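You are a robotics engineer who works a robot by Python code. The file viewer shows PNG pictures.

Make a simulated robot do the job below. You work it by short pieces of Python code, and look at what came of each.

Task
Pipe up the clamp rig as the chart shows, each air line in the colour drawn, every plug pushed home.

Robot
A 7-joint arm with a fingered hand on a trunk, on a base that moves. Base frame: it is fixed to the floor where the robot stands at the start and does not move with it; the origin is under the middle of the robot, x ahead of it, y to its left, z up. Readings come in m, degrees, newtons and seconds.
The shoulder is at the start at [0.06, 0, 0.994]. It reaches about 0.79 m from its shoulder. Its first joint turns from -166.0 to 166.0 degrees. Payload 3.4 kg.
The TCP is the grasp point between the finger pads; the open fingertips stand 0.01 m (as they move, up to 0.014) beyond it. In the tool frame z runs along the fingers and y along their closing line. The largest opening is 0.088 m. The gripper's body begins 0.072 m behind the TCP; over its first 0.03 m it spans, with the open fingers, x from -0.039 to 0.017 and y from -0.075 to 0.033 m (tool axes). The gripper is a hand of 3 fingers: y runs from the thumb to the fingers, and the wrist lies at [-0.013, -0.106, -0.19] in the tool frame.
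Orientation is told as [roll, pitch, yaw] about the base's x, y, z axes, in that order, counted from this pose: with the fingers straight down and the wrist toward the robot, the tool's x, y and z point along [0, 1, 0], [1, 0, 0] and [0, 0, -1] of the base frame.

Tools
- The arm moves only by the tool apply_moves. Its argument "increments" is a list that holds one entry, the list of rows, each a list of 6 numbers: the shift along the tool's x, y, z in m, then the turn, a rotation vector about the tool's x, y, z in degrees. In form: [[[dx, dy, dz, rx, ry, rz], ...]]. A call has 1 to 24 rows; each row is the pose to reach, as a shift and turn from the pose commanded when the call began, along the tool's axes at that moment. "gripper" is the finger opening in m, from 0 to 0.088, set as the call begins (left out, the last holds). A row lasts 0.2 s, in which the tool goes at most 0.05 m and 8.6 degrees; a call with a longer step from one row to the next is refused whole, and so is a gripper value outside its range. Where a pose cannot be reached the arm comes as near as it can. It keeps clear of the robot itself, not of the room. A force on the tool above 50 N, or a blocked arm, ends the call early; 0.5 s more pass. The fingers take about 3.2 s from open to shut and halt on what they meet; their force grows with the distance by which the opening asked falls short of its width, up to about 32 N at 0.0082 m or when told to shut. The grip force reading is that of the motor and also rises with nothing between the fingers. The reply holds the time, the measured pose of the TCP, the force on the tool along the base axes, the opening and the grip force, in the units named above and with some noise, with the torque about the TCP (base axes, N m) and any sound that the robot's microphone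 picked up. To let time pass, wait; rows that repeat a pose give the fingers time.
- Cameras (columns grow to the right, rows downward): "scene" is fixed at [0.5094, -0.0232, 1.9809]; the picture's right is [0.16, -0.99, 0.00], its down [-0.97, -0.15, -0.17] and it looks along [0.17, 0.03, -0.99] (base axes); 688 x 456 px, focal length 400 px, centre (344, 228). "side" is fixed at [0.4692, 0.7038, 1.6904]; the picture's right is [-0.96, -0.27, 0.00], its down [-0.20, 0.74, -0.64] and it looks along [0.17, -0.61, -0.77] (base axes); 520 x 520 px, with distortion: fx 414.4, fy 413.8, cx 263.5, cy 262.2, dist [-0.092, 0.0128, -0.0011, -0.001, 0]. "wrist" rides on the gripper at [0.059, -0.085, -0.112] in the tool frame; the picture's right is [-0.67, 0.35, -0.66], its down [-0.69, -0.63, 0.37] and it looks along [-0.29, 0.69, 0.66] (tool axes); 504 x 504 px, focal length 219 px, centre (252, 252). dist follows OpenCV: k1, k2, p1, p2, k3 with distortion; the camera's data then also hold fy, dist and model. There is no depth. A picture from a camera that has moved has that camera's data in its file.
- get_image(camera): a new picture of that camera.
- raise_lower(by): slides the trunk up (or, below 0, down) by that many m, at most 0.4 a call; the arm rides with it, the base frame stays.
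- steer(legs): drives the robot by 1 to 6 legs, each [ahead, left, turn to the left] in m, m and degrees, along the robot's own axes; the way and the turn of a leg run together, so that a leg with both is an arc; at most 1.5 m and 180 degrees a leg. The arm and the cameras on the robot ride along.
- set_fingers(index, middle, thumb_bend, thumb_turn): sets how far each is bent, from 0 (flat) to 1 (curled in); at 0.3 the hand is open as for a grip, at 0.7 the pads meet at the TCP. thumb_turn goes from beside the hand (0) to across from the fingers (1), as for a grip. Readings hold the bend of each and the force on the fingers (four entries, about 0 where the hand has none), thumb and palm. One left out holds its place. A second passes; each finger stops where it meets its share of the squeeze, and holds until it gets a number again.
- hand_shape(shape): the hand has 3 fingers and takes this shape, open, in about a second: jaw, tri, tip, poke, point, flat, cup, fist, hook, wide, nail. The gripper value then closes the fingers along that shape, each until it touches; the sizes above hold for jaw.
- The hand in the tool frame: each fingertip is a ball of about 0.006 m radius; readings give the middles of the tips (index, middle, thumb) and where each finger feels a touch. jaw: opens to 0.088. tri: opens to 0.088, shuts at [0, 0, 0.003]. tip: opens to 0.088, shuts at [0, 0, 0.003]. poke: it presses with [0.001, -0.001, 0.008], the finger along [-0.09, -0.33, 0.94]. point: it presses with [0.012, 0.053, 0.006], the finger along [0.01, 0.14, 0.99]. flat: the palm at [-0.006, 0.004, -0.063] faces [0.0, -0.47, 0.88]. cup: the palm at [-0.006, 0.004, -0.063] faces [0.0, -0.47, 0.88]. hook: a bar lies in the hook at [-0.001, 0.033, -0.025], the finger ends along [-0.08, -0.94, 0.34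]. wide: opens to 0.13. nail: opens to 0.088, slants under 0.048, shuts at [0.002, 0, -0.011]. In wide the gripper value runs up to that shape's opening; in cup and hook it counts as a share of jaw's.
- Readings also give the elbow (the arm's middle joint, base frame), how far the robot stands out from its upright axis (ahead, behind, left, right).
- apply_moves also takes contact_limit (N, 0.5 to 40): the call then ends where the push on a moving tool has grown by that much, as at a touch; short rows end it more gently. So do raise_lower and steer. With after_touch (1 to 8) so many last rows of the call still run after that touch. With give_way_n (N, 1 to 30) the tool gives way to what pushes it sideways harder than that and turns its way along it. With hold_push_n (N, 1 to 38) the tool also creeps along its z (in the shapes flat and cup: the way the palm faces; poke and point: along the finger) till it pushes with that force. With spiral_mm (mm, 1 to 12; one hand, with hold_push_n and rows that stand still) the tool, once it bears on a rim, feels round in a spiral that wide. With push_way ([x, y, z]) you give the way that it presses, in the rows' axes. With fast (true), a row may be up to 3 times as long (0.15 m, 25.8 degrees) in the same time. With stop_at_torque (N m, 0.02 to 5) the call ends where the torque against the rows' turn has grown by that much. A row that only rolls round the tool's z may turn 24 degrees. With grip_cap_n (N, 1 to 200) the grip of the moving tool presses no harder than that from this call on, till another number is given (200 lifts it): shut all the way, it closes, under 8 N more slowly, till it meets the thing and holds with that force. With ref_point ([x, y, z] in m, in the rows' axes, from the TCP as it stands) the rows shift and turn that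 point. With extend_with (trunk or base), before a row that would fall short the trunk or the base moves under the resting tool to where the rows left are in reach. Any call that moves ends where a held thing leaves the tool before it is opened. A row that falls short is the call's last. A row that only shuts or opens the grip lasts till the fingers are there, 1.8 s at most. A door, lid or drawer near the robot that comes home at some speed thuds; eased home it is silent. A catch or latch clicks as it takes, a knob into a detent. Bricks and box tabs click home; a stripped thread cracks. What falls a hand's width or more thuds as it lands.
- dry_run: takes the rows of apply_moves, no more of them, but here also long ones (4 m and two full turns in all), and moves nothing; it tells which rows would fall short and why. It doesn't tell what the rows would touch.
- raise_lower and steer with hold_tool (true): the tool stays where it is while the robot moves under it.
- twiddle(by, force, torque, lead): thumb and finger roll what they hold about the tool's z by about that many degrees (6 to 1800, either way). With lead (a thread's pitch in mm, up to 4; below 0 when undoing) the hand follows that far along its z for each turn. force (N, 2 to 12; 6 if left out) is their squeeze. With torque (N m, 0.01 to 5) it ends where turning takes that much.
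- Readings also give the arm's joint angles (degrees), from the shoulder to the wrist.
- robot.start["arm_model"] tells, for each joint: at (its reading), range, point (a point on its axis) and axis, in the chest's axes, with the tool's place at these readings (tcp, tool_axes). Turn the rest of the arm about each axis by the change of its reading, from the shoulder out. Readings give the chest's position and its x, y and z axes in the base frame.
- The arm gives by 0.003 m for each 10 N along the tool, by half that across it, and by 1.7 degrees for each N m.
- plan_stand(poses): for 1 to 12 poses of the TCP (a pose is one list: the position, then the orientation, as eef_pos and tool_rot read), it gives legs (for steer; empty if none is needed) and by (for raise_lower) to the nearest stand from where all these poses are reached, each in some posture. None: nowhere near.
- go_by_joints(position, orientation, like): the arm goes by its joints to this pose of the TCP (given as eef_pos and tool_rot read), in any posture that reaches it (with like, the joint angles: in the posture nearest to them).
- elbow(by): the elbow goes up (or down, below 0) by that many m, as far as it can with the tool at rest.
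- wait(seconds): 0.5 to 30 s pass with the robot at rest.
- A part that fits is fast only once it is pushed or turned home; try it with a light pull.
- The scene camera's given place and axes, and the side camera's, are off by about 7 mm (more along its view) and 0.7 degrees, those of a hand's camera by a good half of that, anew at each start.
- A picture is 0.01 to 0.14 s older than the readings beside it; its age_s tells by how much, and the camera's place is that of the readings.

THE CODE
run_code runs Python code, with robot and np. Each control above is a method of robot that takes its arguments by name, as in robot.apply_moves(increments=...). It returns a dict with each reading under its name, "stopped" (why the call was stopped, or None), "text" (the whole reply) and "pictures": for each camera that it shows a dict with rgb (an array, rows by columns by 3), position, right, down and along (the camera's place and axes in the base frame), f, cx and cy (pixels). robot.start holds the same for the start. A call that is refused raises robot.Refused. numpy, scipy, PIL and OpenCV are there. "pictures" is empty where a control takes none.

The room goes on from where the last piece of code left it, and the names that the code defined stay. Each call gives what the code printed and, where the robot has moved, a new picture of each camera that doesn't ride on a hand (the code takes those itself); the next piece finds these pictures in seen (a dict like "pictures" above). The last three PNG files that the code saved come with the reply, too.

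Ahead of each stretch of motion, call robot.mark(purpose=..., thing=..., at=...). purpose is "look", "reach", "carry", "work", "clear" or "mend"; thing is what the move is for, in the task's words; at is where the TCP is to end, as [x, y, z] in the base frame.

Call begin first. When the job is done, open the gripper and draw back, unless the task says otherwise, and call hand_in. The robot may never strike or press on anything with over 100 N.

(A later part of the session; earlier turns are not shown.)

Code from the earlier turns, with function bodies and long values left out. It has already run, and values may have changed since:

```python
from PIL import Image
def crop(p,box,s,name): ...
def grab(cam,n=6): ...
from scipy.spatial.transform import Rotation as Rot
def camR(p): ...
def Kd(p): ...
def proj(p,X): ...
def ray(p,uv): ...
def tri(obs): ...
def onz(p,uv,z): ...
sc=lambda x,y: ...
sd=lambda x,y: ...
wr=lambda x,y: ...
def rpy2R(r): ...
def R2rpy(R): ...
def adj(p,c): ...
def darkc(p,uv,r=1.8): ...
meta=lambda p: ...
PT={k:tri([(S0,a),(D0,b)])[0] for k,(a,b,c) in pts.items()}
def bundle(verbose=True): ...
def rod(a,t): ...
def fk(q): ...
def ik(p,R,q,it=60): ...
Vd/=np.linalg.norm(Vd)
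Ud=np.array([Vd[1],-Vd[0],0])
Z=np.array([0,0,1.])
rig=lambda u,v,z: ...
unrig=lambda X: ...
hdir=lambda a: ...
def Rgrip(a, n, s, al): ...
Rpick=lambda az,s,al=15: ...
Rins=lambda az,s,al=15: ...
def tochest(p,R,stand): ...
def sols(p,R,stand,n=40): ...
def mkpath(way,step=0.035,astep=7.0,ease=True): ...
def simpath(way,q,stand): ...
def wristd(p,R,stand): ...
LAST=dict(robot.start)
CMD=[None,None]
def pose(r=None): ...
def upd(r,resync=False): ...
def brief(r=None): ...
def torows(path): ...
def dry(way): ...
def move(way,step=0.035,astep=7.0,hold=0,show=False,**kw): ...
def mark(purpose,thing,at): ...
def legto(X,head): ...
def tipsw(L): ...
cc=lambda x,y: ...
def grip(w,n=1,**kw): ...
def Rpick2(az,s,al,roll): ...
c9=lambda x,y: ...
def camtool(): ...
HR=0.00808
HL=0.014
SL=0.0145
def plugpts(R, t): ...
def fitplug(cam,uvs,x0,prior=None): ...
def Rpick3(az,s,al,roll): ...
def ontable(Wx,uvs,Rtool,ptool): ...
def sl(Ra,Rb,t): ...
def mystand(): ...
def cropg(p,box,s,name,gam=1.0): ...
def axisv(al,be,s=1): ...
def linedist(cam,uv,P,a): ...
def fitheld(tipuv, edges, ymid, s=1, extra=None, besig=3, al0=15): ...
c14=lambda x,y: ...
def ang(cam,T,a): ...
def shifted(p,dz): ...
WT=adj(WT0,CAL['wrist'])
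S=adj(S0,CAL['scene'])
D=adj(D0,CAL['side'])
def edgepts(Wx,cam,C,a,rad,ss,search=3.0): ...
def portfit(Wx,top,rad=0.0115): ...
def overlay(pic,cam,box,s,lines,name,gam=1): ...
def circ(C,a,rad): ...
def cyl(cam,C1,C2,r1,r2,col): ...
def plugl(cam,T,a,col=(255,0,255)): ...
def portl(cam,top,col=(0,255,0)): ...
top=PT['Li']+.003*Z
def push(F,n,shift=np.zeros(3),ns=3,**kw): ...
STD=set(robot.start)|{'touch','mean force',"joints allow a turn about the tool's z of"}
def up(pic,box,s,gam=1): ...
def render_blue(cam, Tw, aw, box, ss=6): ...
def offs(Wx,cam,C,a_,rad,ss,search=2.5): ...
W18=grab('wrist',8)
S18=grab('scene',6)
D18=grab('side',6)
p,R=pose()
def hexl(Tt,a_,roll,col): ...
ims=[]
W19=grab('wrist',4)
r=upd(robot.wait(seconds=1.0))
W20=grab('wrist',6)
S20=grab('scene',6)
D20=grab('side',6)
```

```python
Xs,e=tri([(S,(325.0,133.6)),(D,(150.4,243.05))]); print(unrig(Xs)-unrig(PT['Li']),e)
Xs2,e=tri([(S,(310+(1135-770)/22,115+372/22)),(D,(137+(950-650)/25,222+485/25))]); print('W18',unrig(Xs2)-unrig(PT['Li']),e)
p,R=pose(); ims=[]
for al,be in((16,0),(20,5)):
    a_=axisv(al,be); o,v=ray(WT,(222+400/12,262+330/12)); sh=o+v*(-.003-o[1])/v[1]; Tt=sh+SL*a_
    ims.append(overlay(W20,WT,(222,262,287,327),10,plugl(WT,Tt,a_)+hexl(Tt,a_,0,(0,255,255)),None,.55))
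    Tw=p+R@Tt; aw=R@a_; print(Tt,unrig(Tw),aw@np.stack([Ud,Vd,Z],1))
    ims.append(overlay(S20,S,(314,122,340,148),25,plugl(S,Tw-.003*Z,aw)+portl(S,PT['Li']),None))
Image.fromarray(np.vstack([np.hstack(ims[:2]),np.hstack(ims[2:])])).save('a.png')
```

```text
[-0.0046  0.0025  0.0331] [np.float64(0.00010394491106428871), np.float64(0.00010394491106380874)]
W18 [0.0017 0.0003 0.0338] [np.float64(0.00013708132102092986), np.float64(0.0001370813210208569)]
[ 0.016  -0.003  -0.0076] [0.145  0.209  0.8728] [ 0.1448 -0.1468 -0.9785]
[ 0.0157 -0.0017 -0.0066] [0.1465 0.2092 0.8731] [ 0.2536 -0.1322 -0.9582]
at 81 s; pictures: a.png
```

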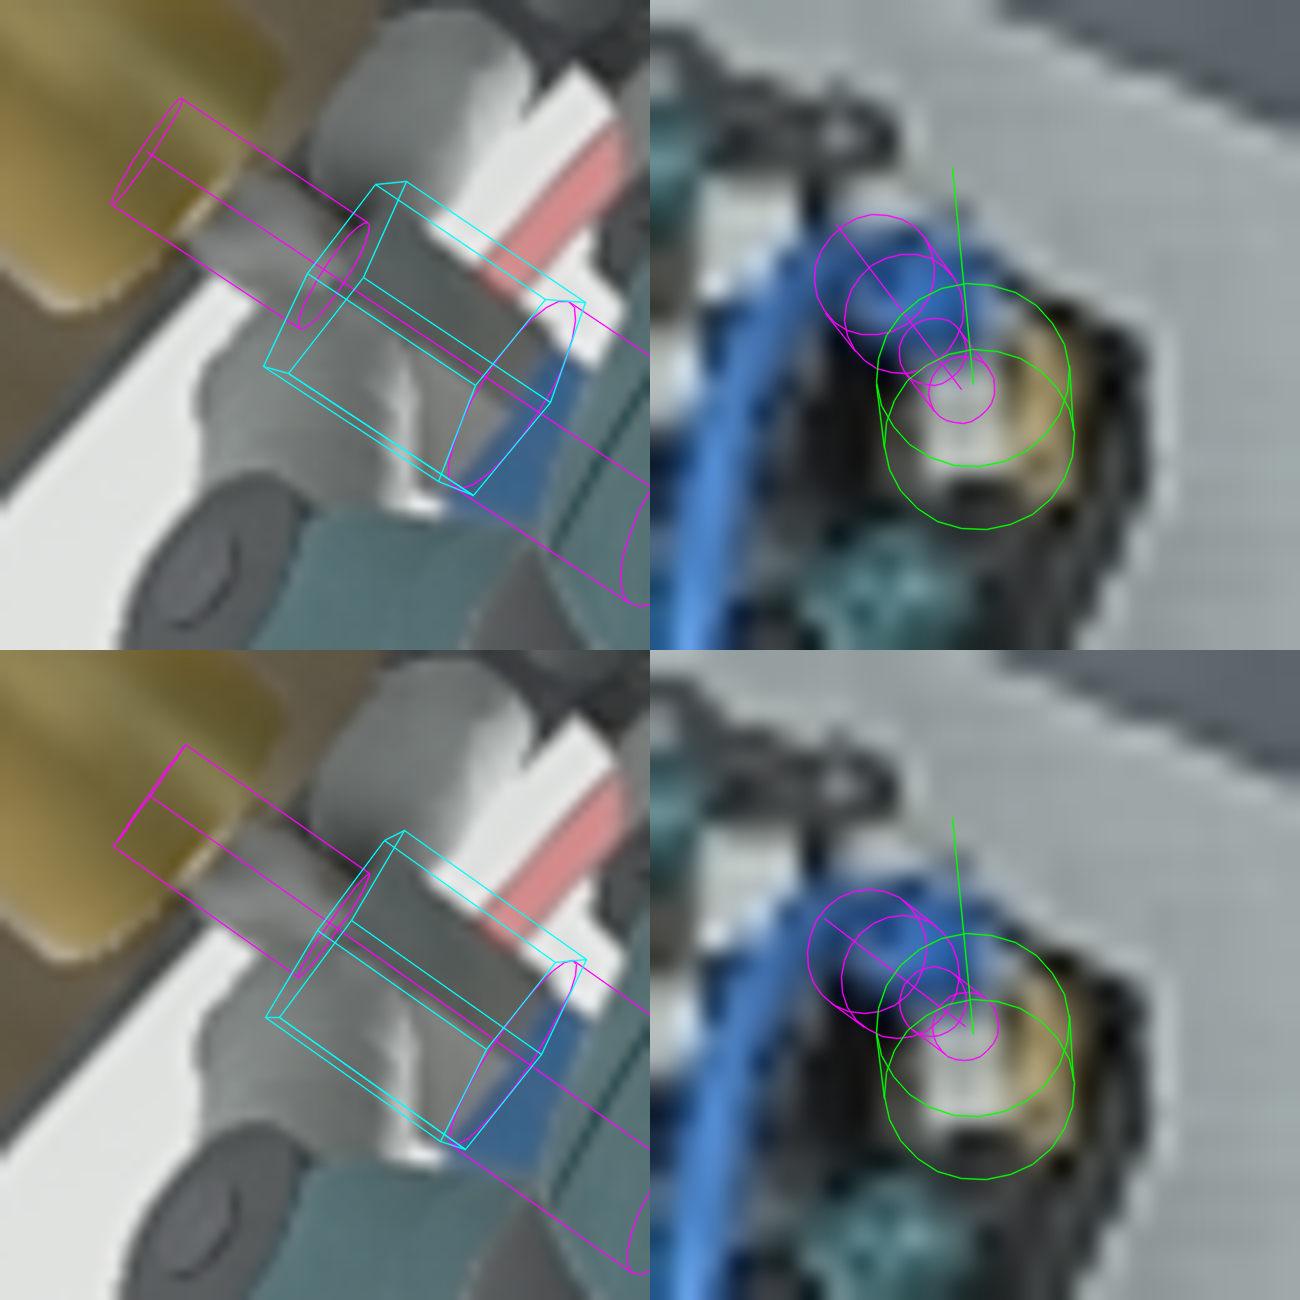

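```python
def pushrot(F,n,rv,piv,shift=np.zeros(3),ns=3,**kw):
    p,R=CMD; path=[]
    for i in range(n):
        k=min(1,(i+1)/ns); dR=Rot.from_rotvec(rv*k).as_matrix(); path.append((piv+dR@(p-piv)+shift*k,dR@R))
    r=upd(robot.apply_moves(increments=[torows(path)],hold_push_n=F,push_way=[float(x) for x in R.T@(-Z)],**kw)); CMD[:]=pose()[0],path[-1][1]
    brief(); print('  meanF',r.get('mean force'),'touch',r.get('touch'),'|',[l for l in r['text'].split('\n') if l.split(':')[0] not in STD]); return r
up_=-0.16*Ud+0.09*Vd+Z; up_/=np.linalg.norm(up_); rv=np.cross(up_,Z)
CMD[0]=p
r=pushrot(6,4,rv,rig(.146,.208,.873),ns=4,grip_cap_n=32)
W21=grab('wrist',3); cropg(W21,(175,225,285,335),10,'a.png',0.6)
if LAST['grip_width']>0.004 and LAST['eef_pos'][2]>0.884:
    r=push(10,4)
W22=grab('wrist',3); cropg(W22,(175,225,285,335),10,'b.png',0.6)
```

```text
t 82.1 stop stopped in row 4: the held thing left the tool; the commanded pose is now the measured one rig [0.1561 0.2052 0.8834] rot [-79.9, 1.8, 30.3] F [-0.3, -0.9, -0.8] w 0.0 gf 0.1 ff [0.0, 0.0, 0.0, 0.1, 0.0, 0.0] q [-22.7, 60.5, -14.4, 68.3, -136.8, 30.4, 72.7]
  meanF None touch None | ['stopped in row 4: the held thing left the tool; the commanded pose is now the measured one']
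at 83 s; pictures: scene, side, a.png, b.png
```

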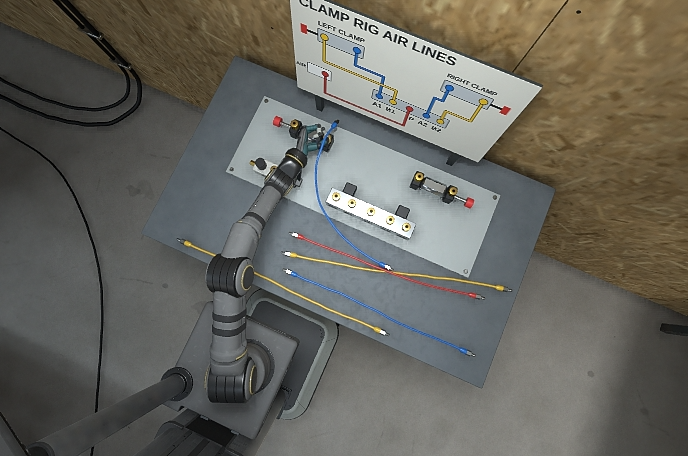

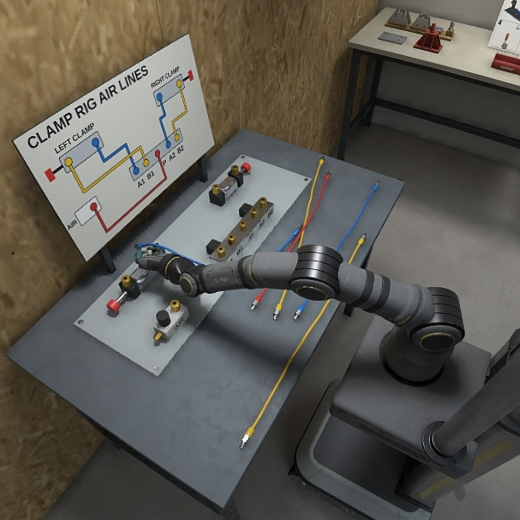

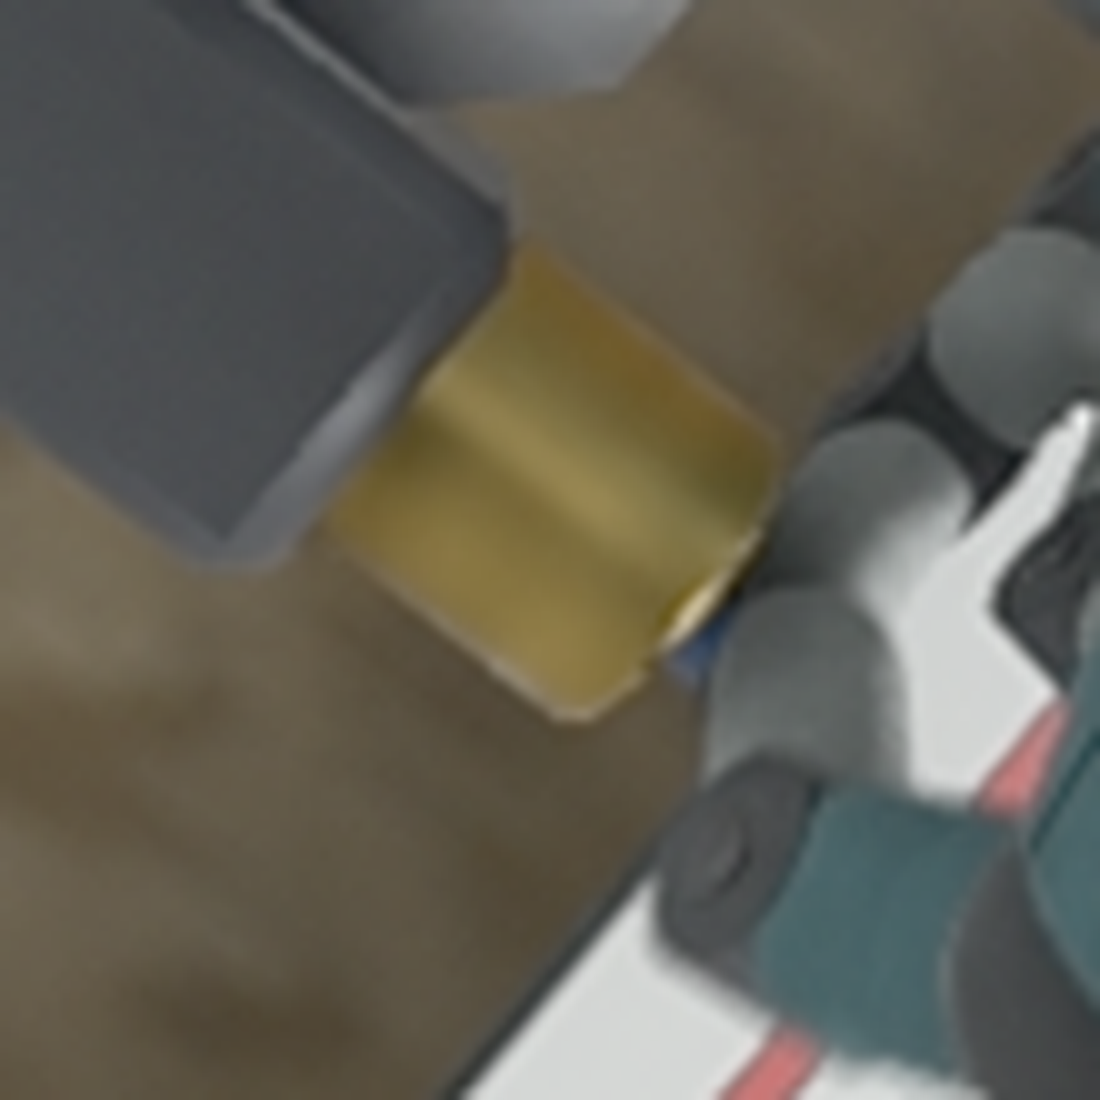

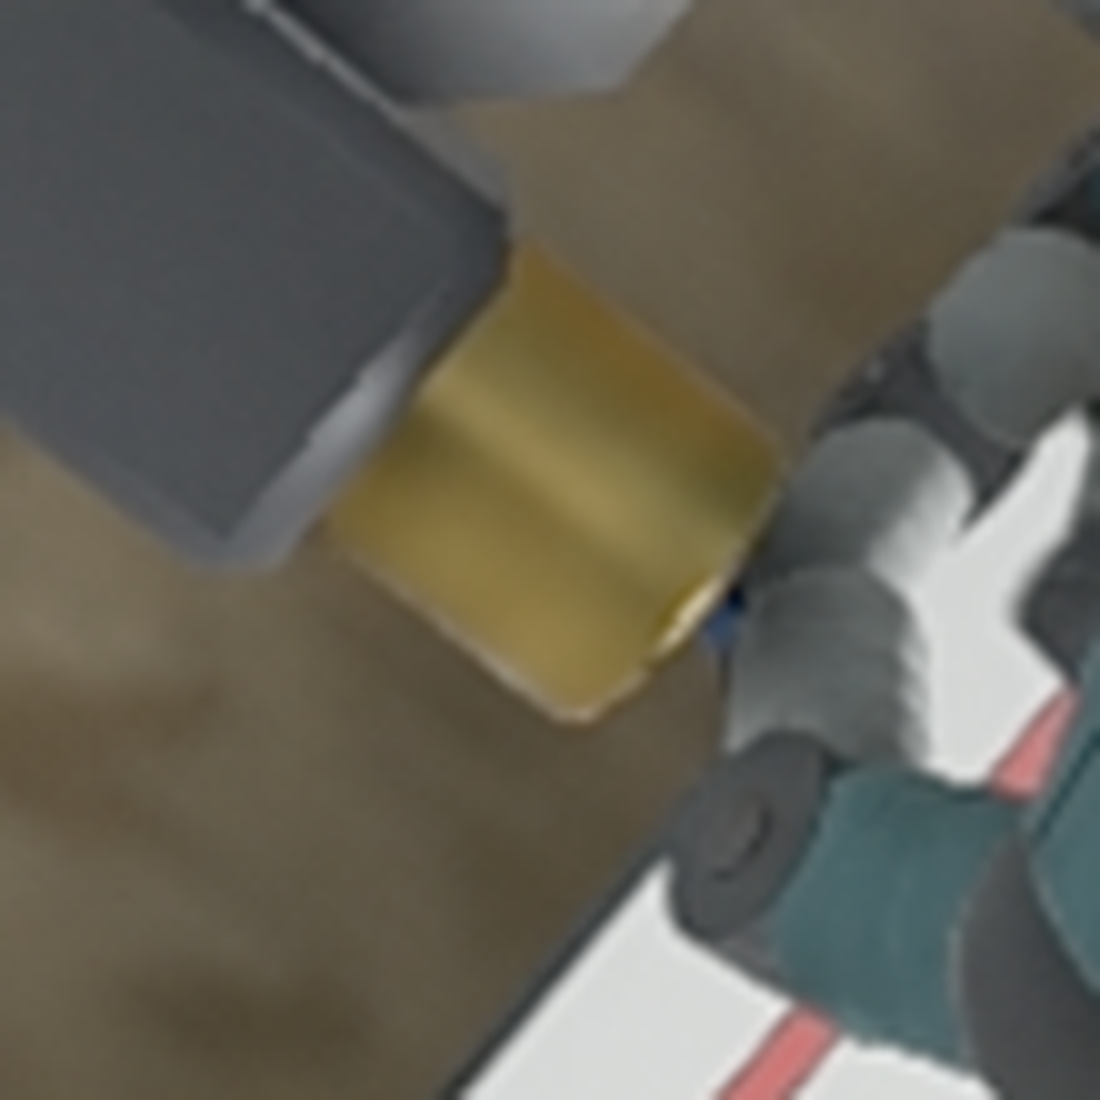

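```python
S23=grab('scene',4); D23=grab('side',4); W23=grab('wrist',3)
crop(S23,(285,100,365,190),12,'a.png'); crop(D23,(115,215,215,300),11,'b.png'); cropg(W23,(0,0,504,504),2.3,'c.png',.7)
```

```text
at 87 s; pictures: a.png, b.png, c.png
```

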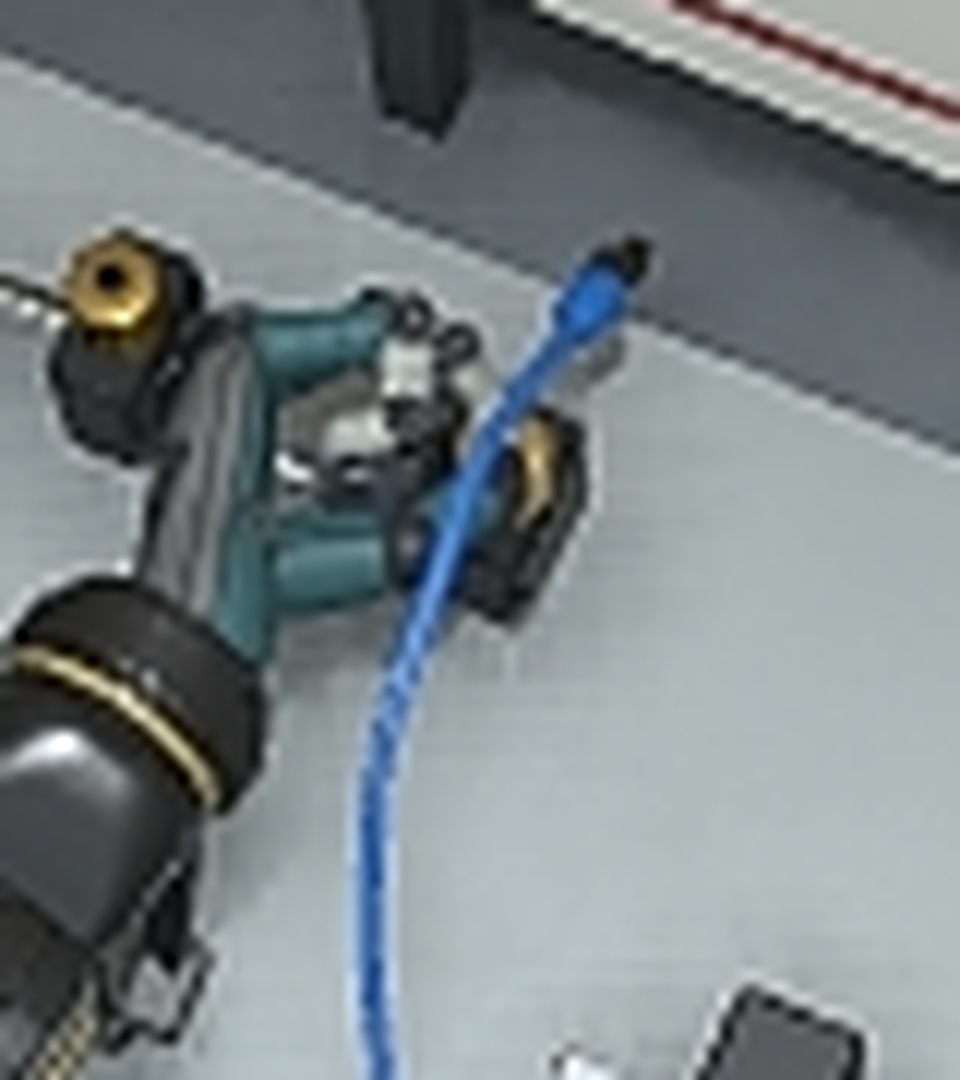

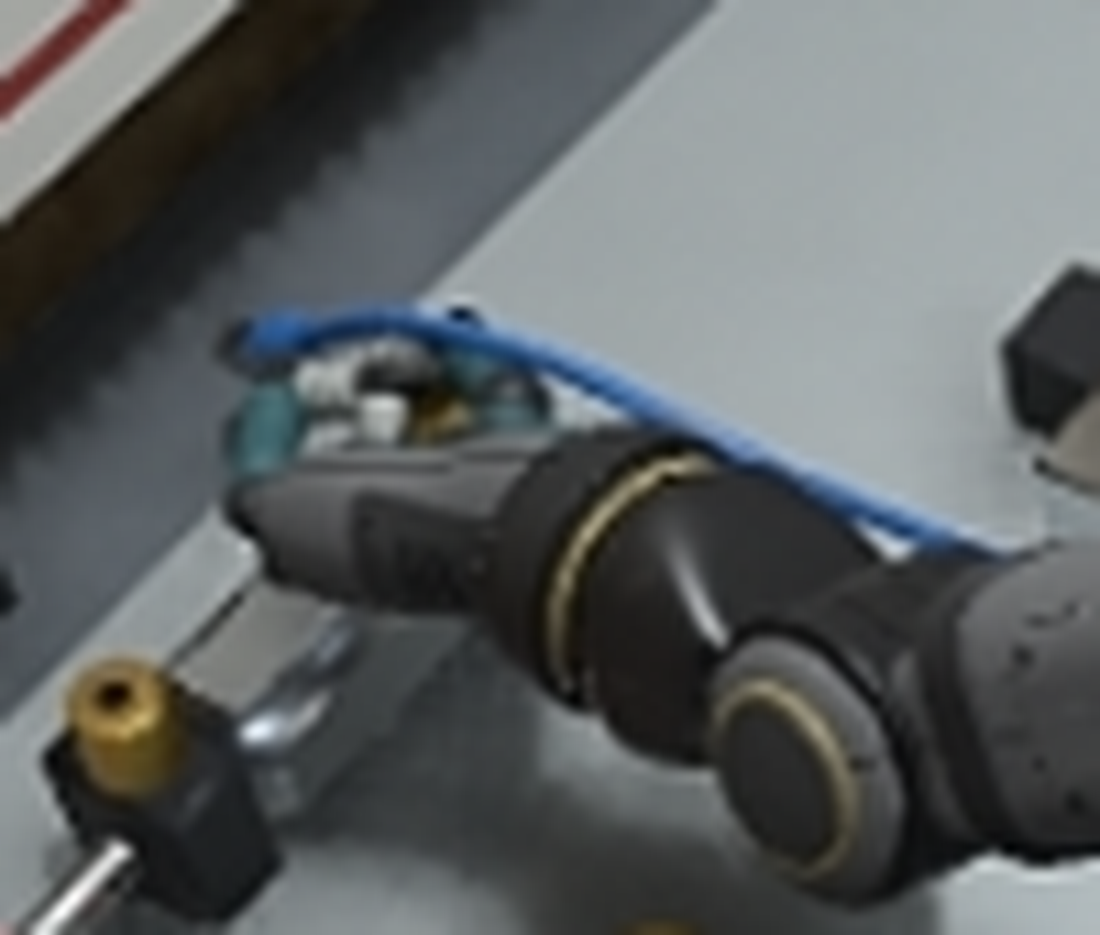

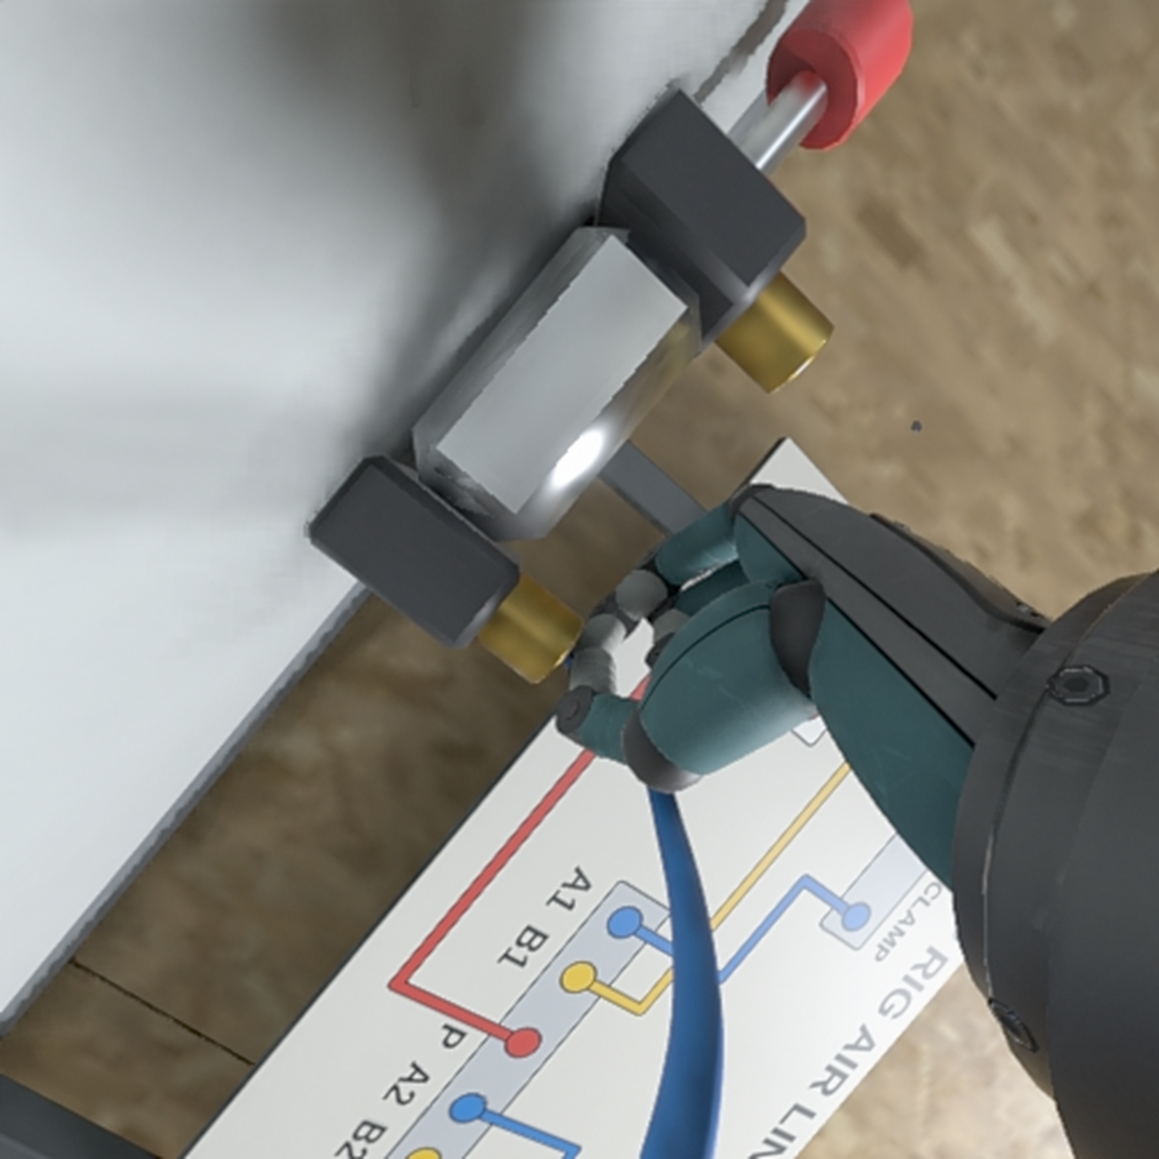

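```python
CMD[:]=pose(); p,R=CMD
way=[(p+0.03*Z-0.005*Ud,R),(rig(0.06,0.205,0.91),Rins(-45,1,15)),(rig(0.015,0.205,0.86),Rins(-45,1,30))]
print(dry(way)['text'])
mark('mend','blue air line, first plug',way[-1][0])
r=move(way,step=0.015,astep=4)
S23=grab('scene',2); D23=grab('side',2); W23=grab('wrist',2)
crop(S23,(255,120,405,290),7,'a.png'); crop(D23,(130,220,280,350),8,'b.png'); cropg(W23,(0,0,504,504),2.3,'c.png',.7)
```

```text
every row is in reach
fingertips at the last pose, as now bent (base frame): [[0.81, 0.138, 0.863], [0.792, 0.16, 0.891], [0.805, 0.134, 0.865]]
t 92.7 stop None rig [0.0147 0.204  0.8614] rot [-60.0, 0.1, 30.6] F [0.1, 0.1, -0.5] w 0.0 gf 32.4 ff [0.0, 0.1, 0.0, 0.1, 0.1, 0.0] q [-21.9, 33.1, -7.4, 110.3, -147.9, 31.3, 92.8]
   off cmd [-0.0006 -0.0008  0.0014] [-0.0507  0.0862  0.2752]
at 94 s; pictures: scene, side, a.png, b.png, c.png
```

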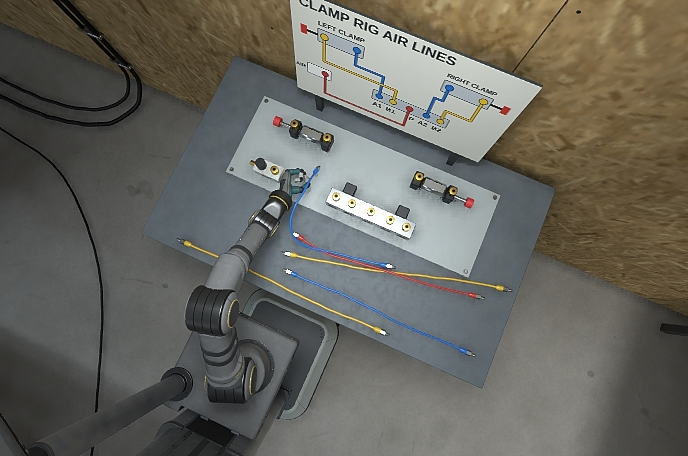

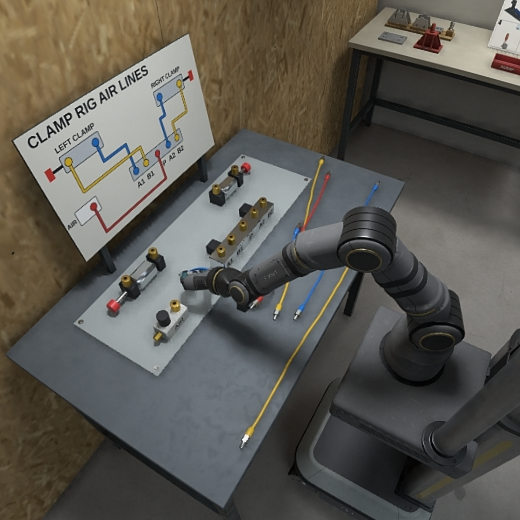

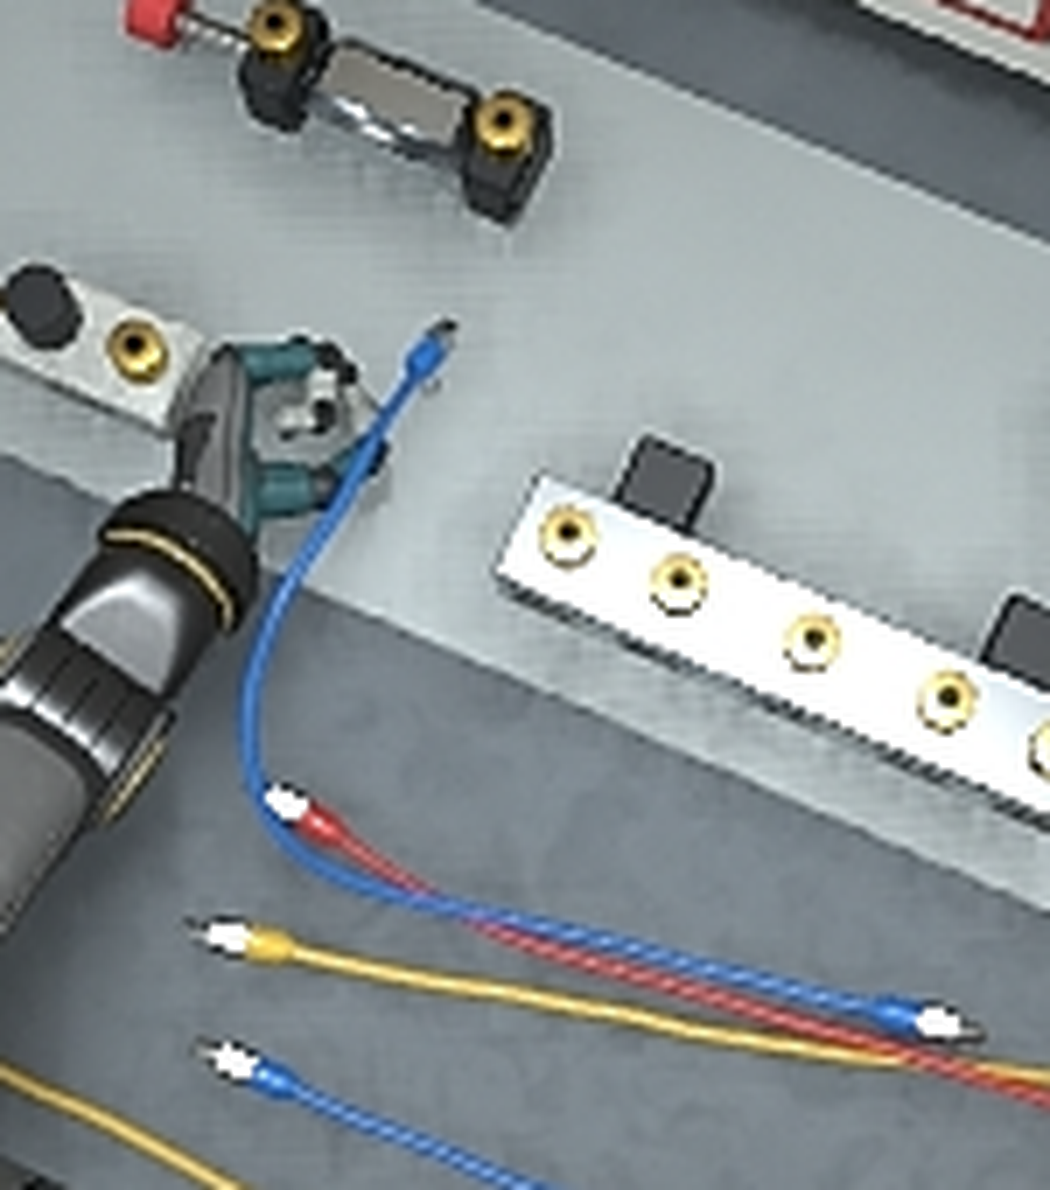

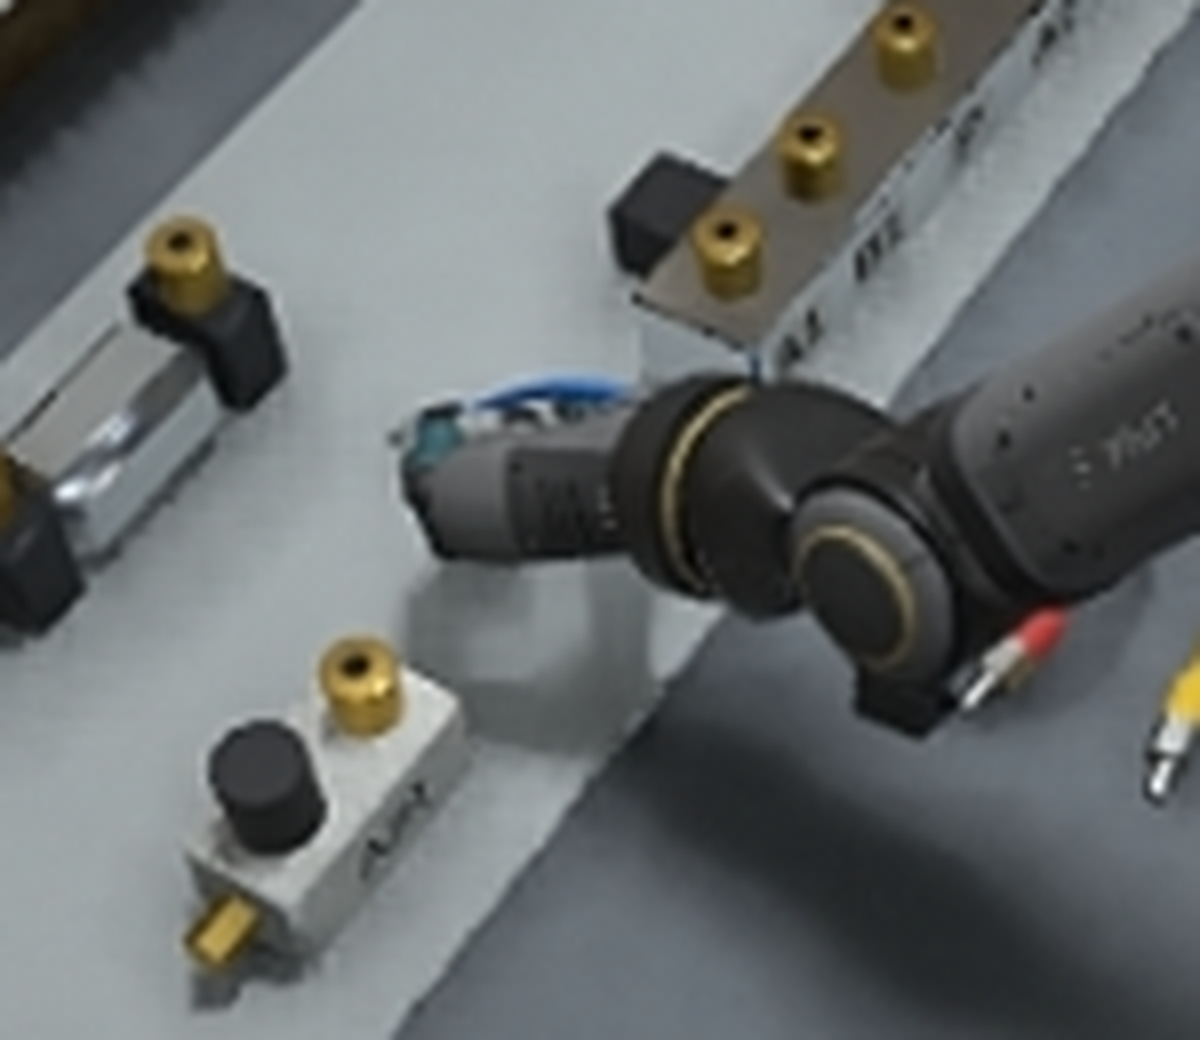

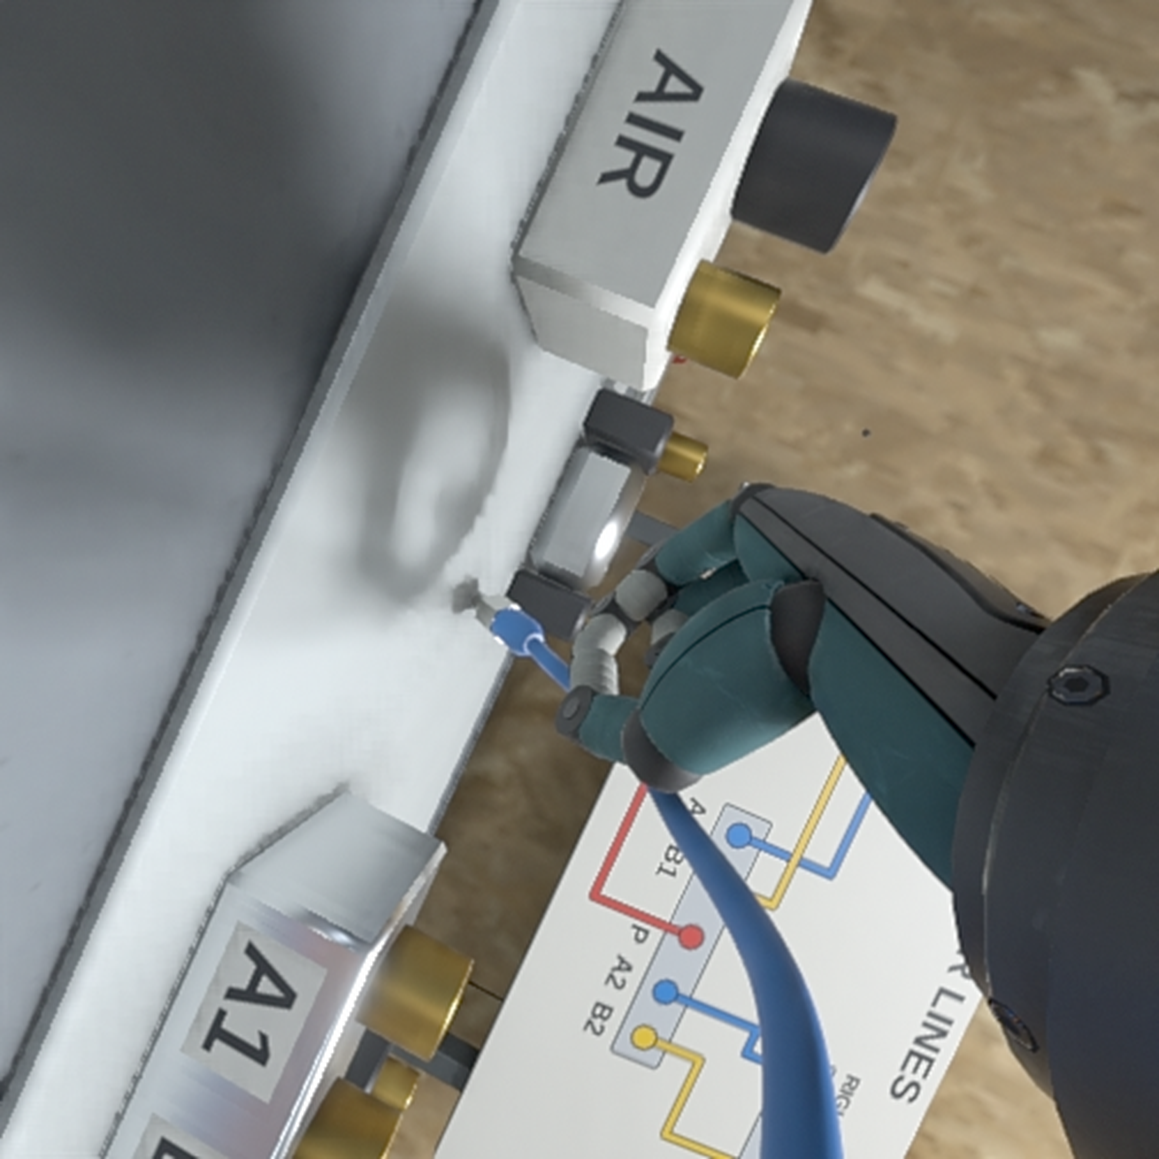

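```python
W23=grab('wrist',5); L23=dict(LAST)
way=[(rig(0.012,0.215,0.84),Rins(-45,1,60)),(rig(0.015,0.222,0.84),Rins(-60,1,90)),(rig(0.04,0.2,0.845),Rpick(0,1,0))]
d=dry(way); print(d['text'])
print(simpath([tuple(CMD)]+way,np.array(LAST['joint angles']),mystand())[3].round()[::3])
if d['text'].startswith('every'):
    mark('mend','blue air line, first plug',way[-1][0])
    r=move(way[:2],step=0.015,astep=6,gripper=0.028)
S24=grab('scene',2); W24=grab('wrist',3)
crop(S24,(255,120,405,290),7,'a.png'); cropg(W24,(0,0,504,504),2.3,'c.png',.8)
```

```text
would fall short: row 23, 24 (row 23: the arm is stretched; short by 0.003 m and 6.0 degrees; no clear posture reaches the last pose from here; it does with the base 0.1 m ahead and 0.0 to the left; it does with the tool turned by [15.0, -26.0, 0.0] degrees about the base axes; with extend_with the robot looks for a place from which the rows are in reach)
fingertips at the last pose, as now bent (base frame): [[0.839, 0.114, 0.855], [0.83, 0.12, 0.894], [0.838, 0.12, 0.856]]
[[ -19.   32.   -6.  108. -148.   23.   96.]
 [  -5.   33.    3.   98. -150.   -3.  104.]
 [  -5.   38.   -2.   87. -143.  -23.  118.]
 [ -17.   39.  -15.   87. -144.  -21.  144.]
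 [ -46.   51.  -52.   86. -132.  -28.  172.]
 [ -67.   73.  -82.   89.  -99.  -43.  172.]
 [ -69.   75.  -86.  101.  -80.  -36.  172.]
 [ -19.   79.  -12.   14.  -25.   92.   97.]]
at 98 s; pictures: scene, side, a.png, c.png
```

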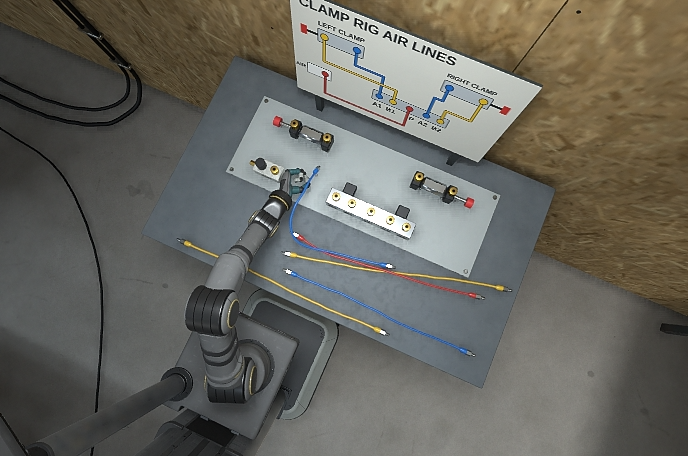

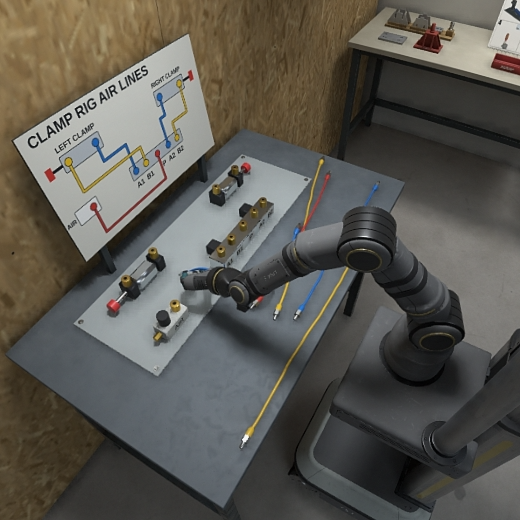

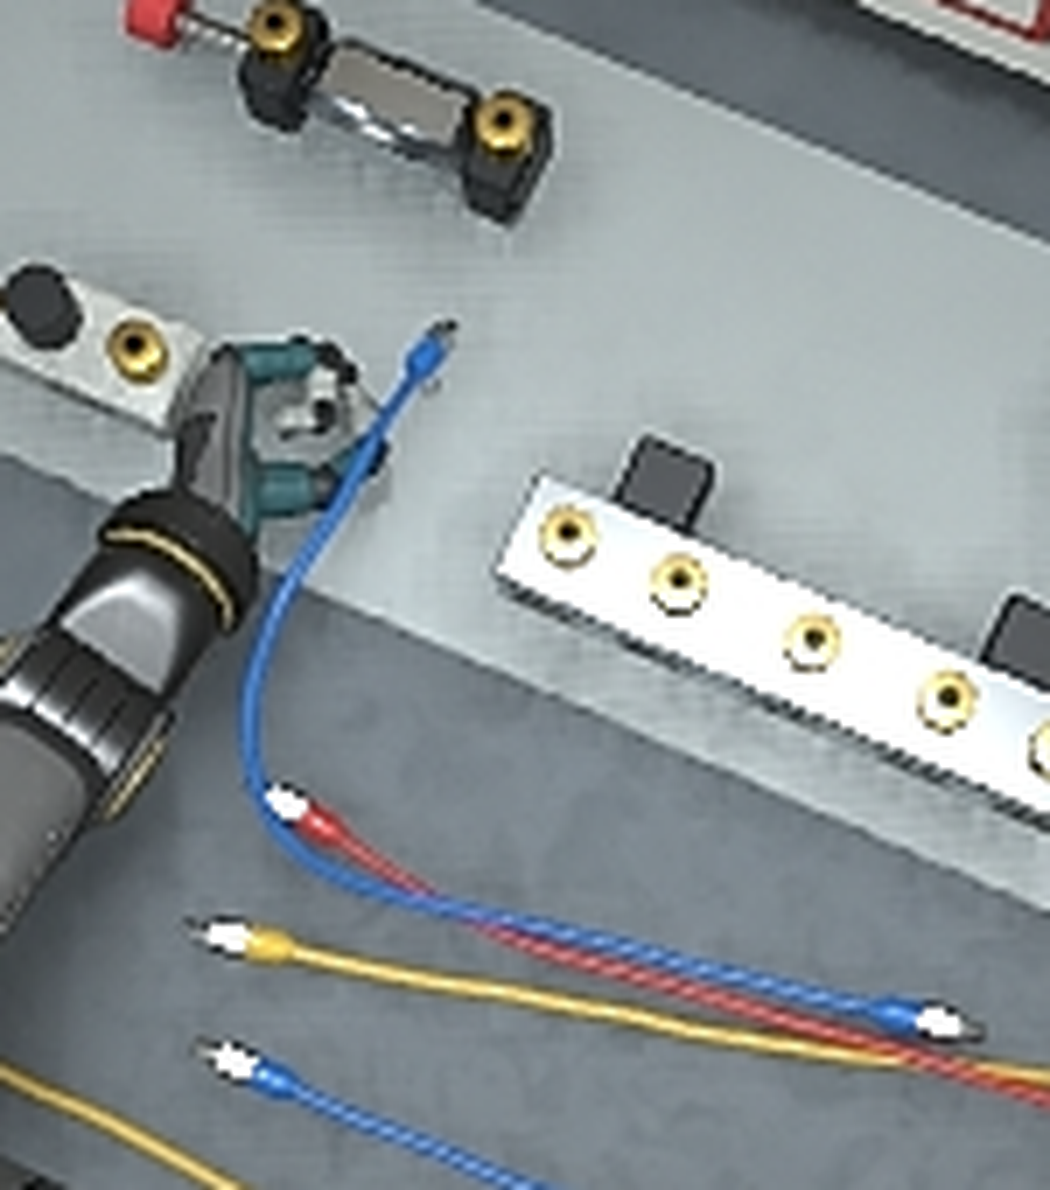

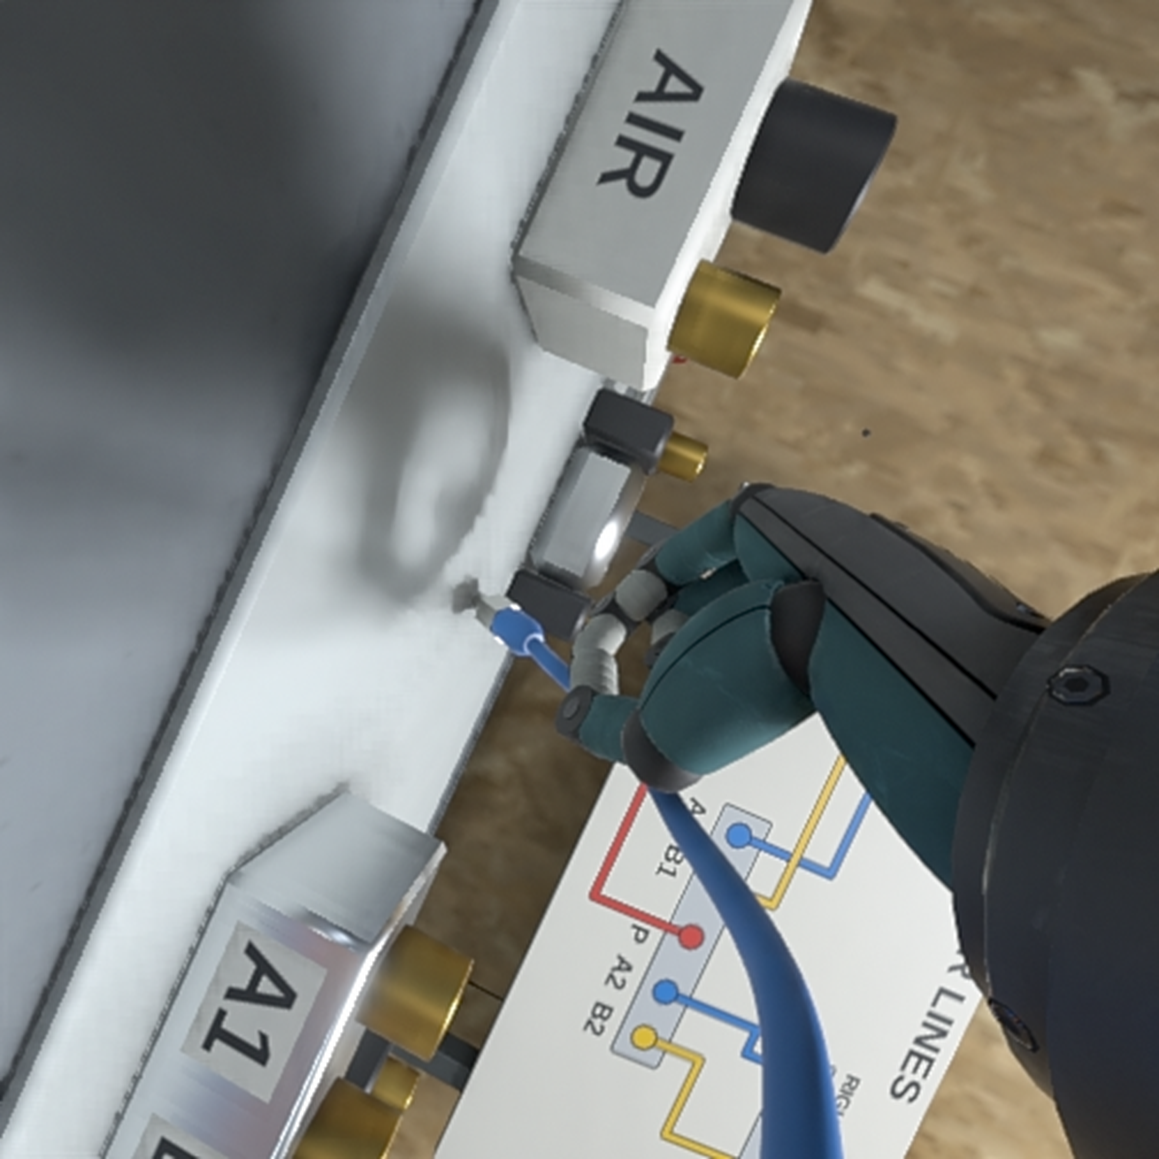

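```python
way=[(rig(-0.085,0.225,0.875),Rins(-30,1,32)),(rig(-0.135,0.29,0.86),Rins(0,1,40)),(rig(-0.135,0.31,0.83),Rins(5,1,60)),(rig(-0.125,0.31,0.835),Rins(-20,1,90))]
d=dry(way); print(d['text'])
print(simpath([tuple(CMD)]+way,np.array(LAST['joint angles']),mystand())[3].round()[::2])
way2=[(rig(-0.085,0.225,0.875),Rins(-35,1,32)),(rig(-0.125,0.29,0.86),Rins(-25,1,45)),(rig(-0.12,0.315,0.83),Rins(-30,1,70)),(rig(-0.11,0.33,0.84),Rins(-60,1,90))]
d=dry(way2); print(d['text'])
print(simpath([tuple(CMD)]+way2+[(rig(-0.09,0.33,0.84),Rpick(45,1,0))],np.array(LAST['joint angles']),mystand())[3].round()[::2])
print(dry(way2+[(rig(-0.09,0.33,0.84),Rpick(45,1,0))])['text'])
```

```text
every row is in reach
fingertips at the last pose, as now bent (base frame): [[0.703, 0.268, 0.845], [0.709, 0.259, 0.884], [0.702, 0.262, 0.846]]
[[ -20.   24.   -4.  123. -158.   34.   99.]
 [  43.   25.   60.  137. -164.   38.   79.]
 [  61.   39.   78.  140. -164.   32.   60.]
 [  65.   48.   81.  140. -164.   23.   48.]
 [  63.   48.   79.  136. -161.   10.   44.]
 [  52.   41.   69.  127. -154.   -3.   48.]
 [  42.   35.   59.  121. -150.  -14.   56.]
 [  33.   32.   50.  116. -148.  -20.   68.]
 [  25.   31.   41.  111. -149.  -26.   82.]
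 [  19.   31.   34.  106. -150.  -32.   95.]]
every row is in reach
fingertips at the last pose, as now bent (base frame): [[0.725, 0.284, 0.85], [0.724, 0.273, 0.889], [0.72, 0.28, 0.851]]
[[ -21.   24.   -5.  123. -155.   34.   97.]
 [ -20.   14.   -2.  136. -163.   34.  103.]
 [  -2.   11.   21.  137. -164.   27.  103.]
 [  19.   15.   43.  134. -162.   19.  100.]
 [  17.   20.   41.  128. -158.   10.  101.]
 [  15.   23.   37.  122. -154.   -0.  102.]
 [   5.   22.   27.  119. -148.   -2.  109.]
 [  -7.   21.   15.  117. -145.   -5.  118.]
 [ -17.   21.    4.  115. -144.   -9.  130.]
 [ -29.   21.   -8.  114. -146.   -9.  145.]
 [ -50.   24.  -29.  114. -151.   -9.  164.]
 [ -70.   32.  -51.  112. -142.  -14.  172.]
 [ -86.   50.  -71.  110. -120.  -26.  172.]
 [ -91.   85.  -93.  109.  -90.  -54.  172.]
 [ -95.   71.  -85.  110.  -98.  -42.  172.]
 [ -97.   71.  -86.  112.  -94.  -40.  172.]
 [ -93.   62.  -80.  118.  -90.  -27.  172.]]
every row is in reach
fingertips at the last pose, as now bent (base frame): [[0.747, 0.275, 0.85], [0.737, 0.274, 0.889], [0.743, 0.279, 0.851]]
at 100 s; pictures: scene, side
```

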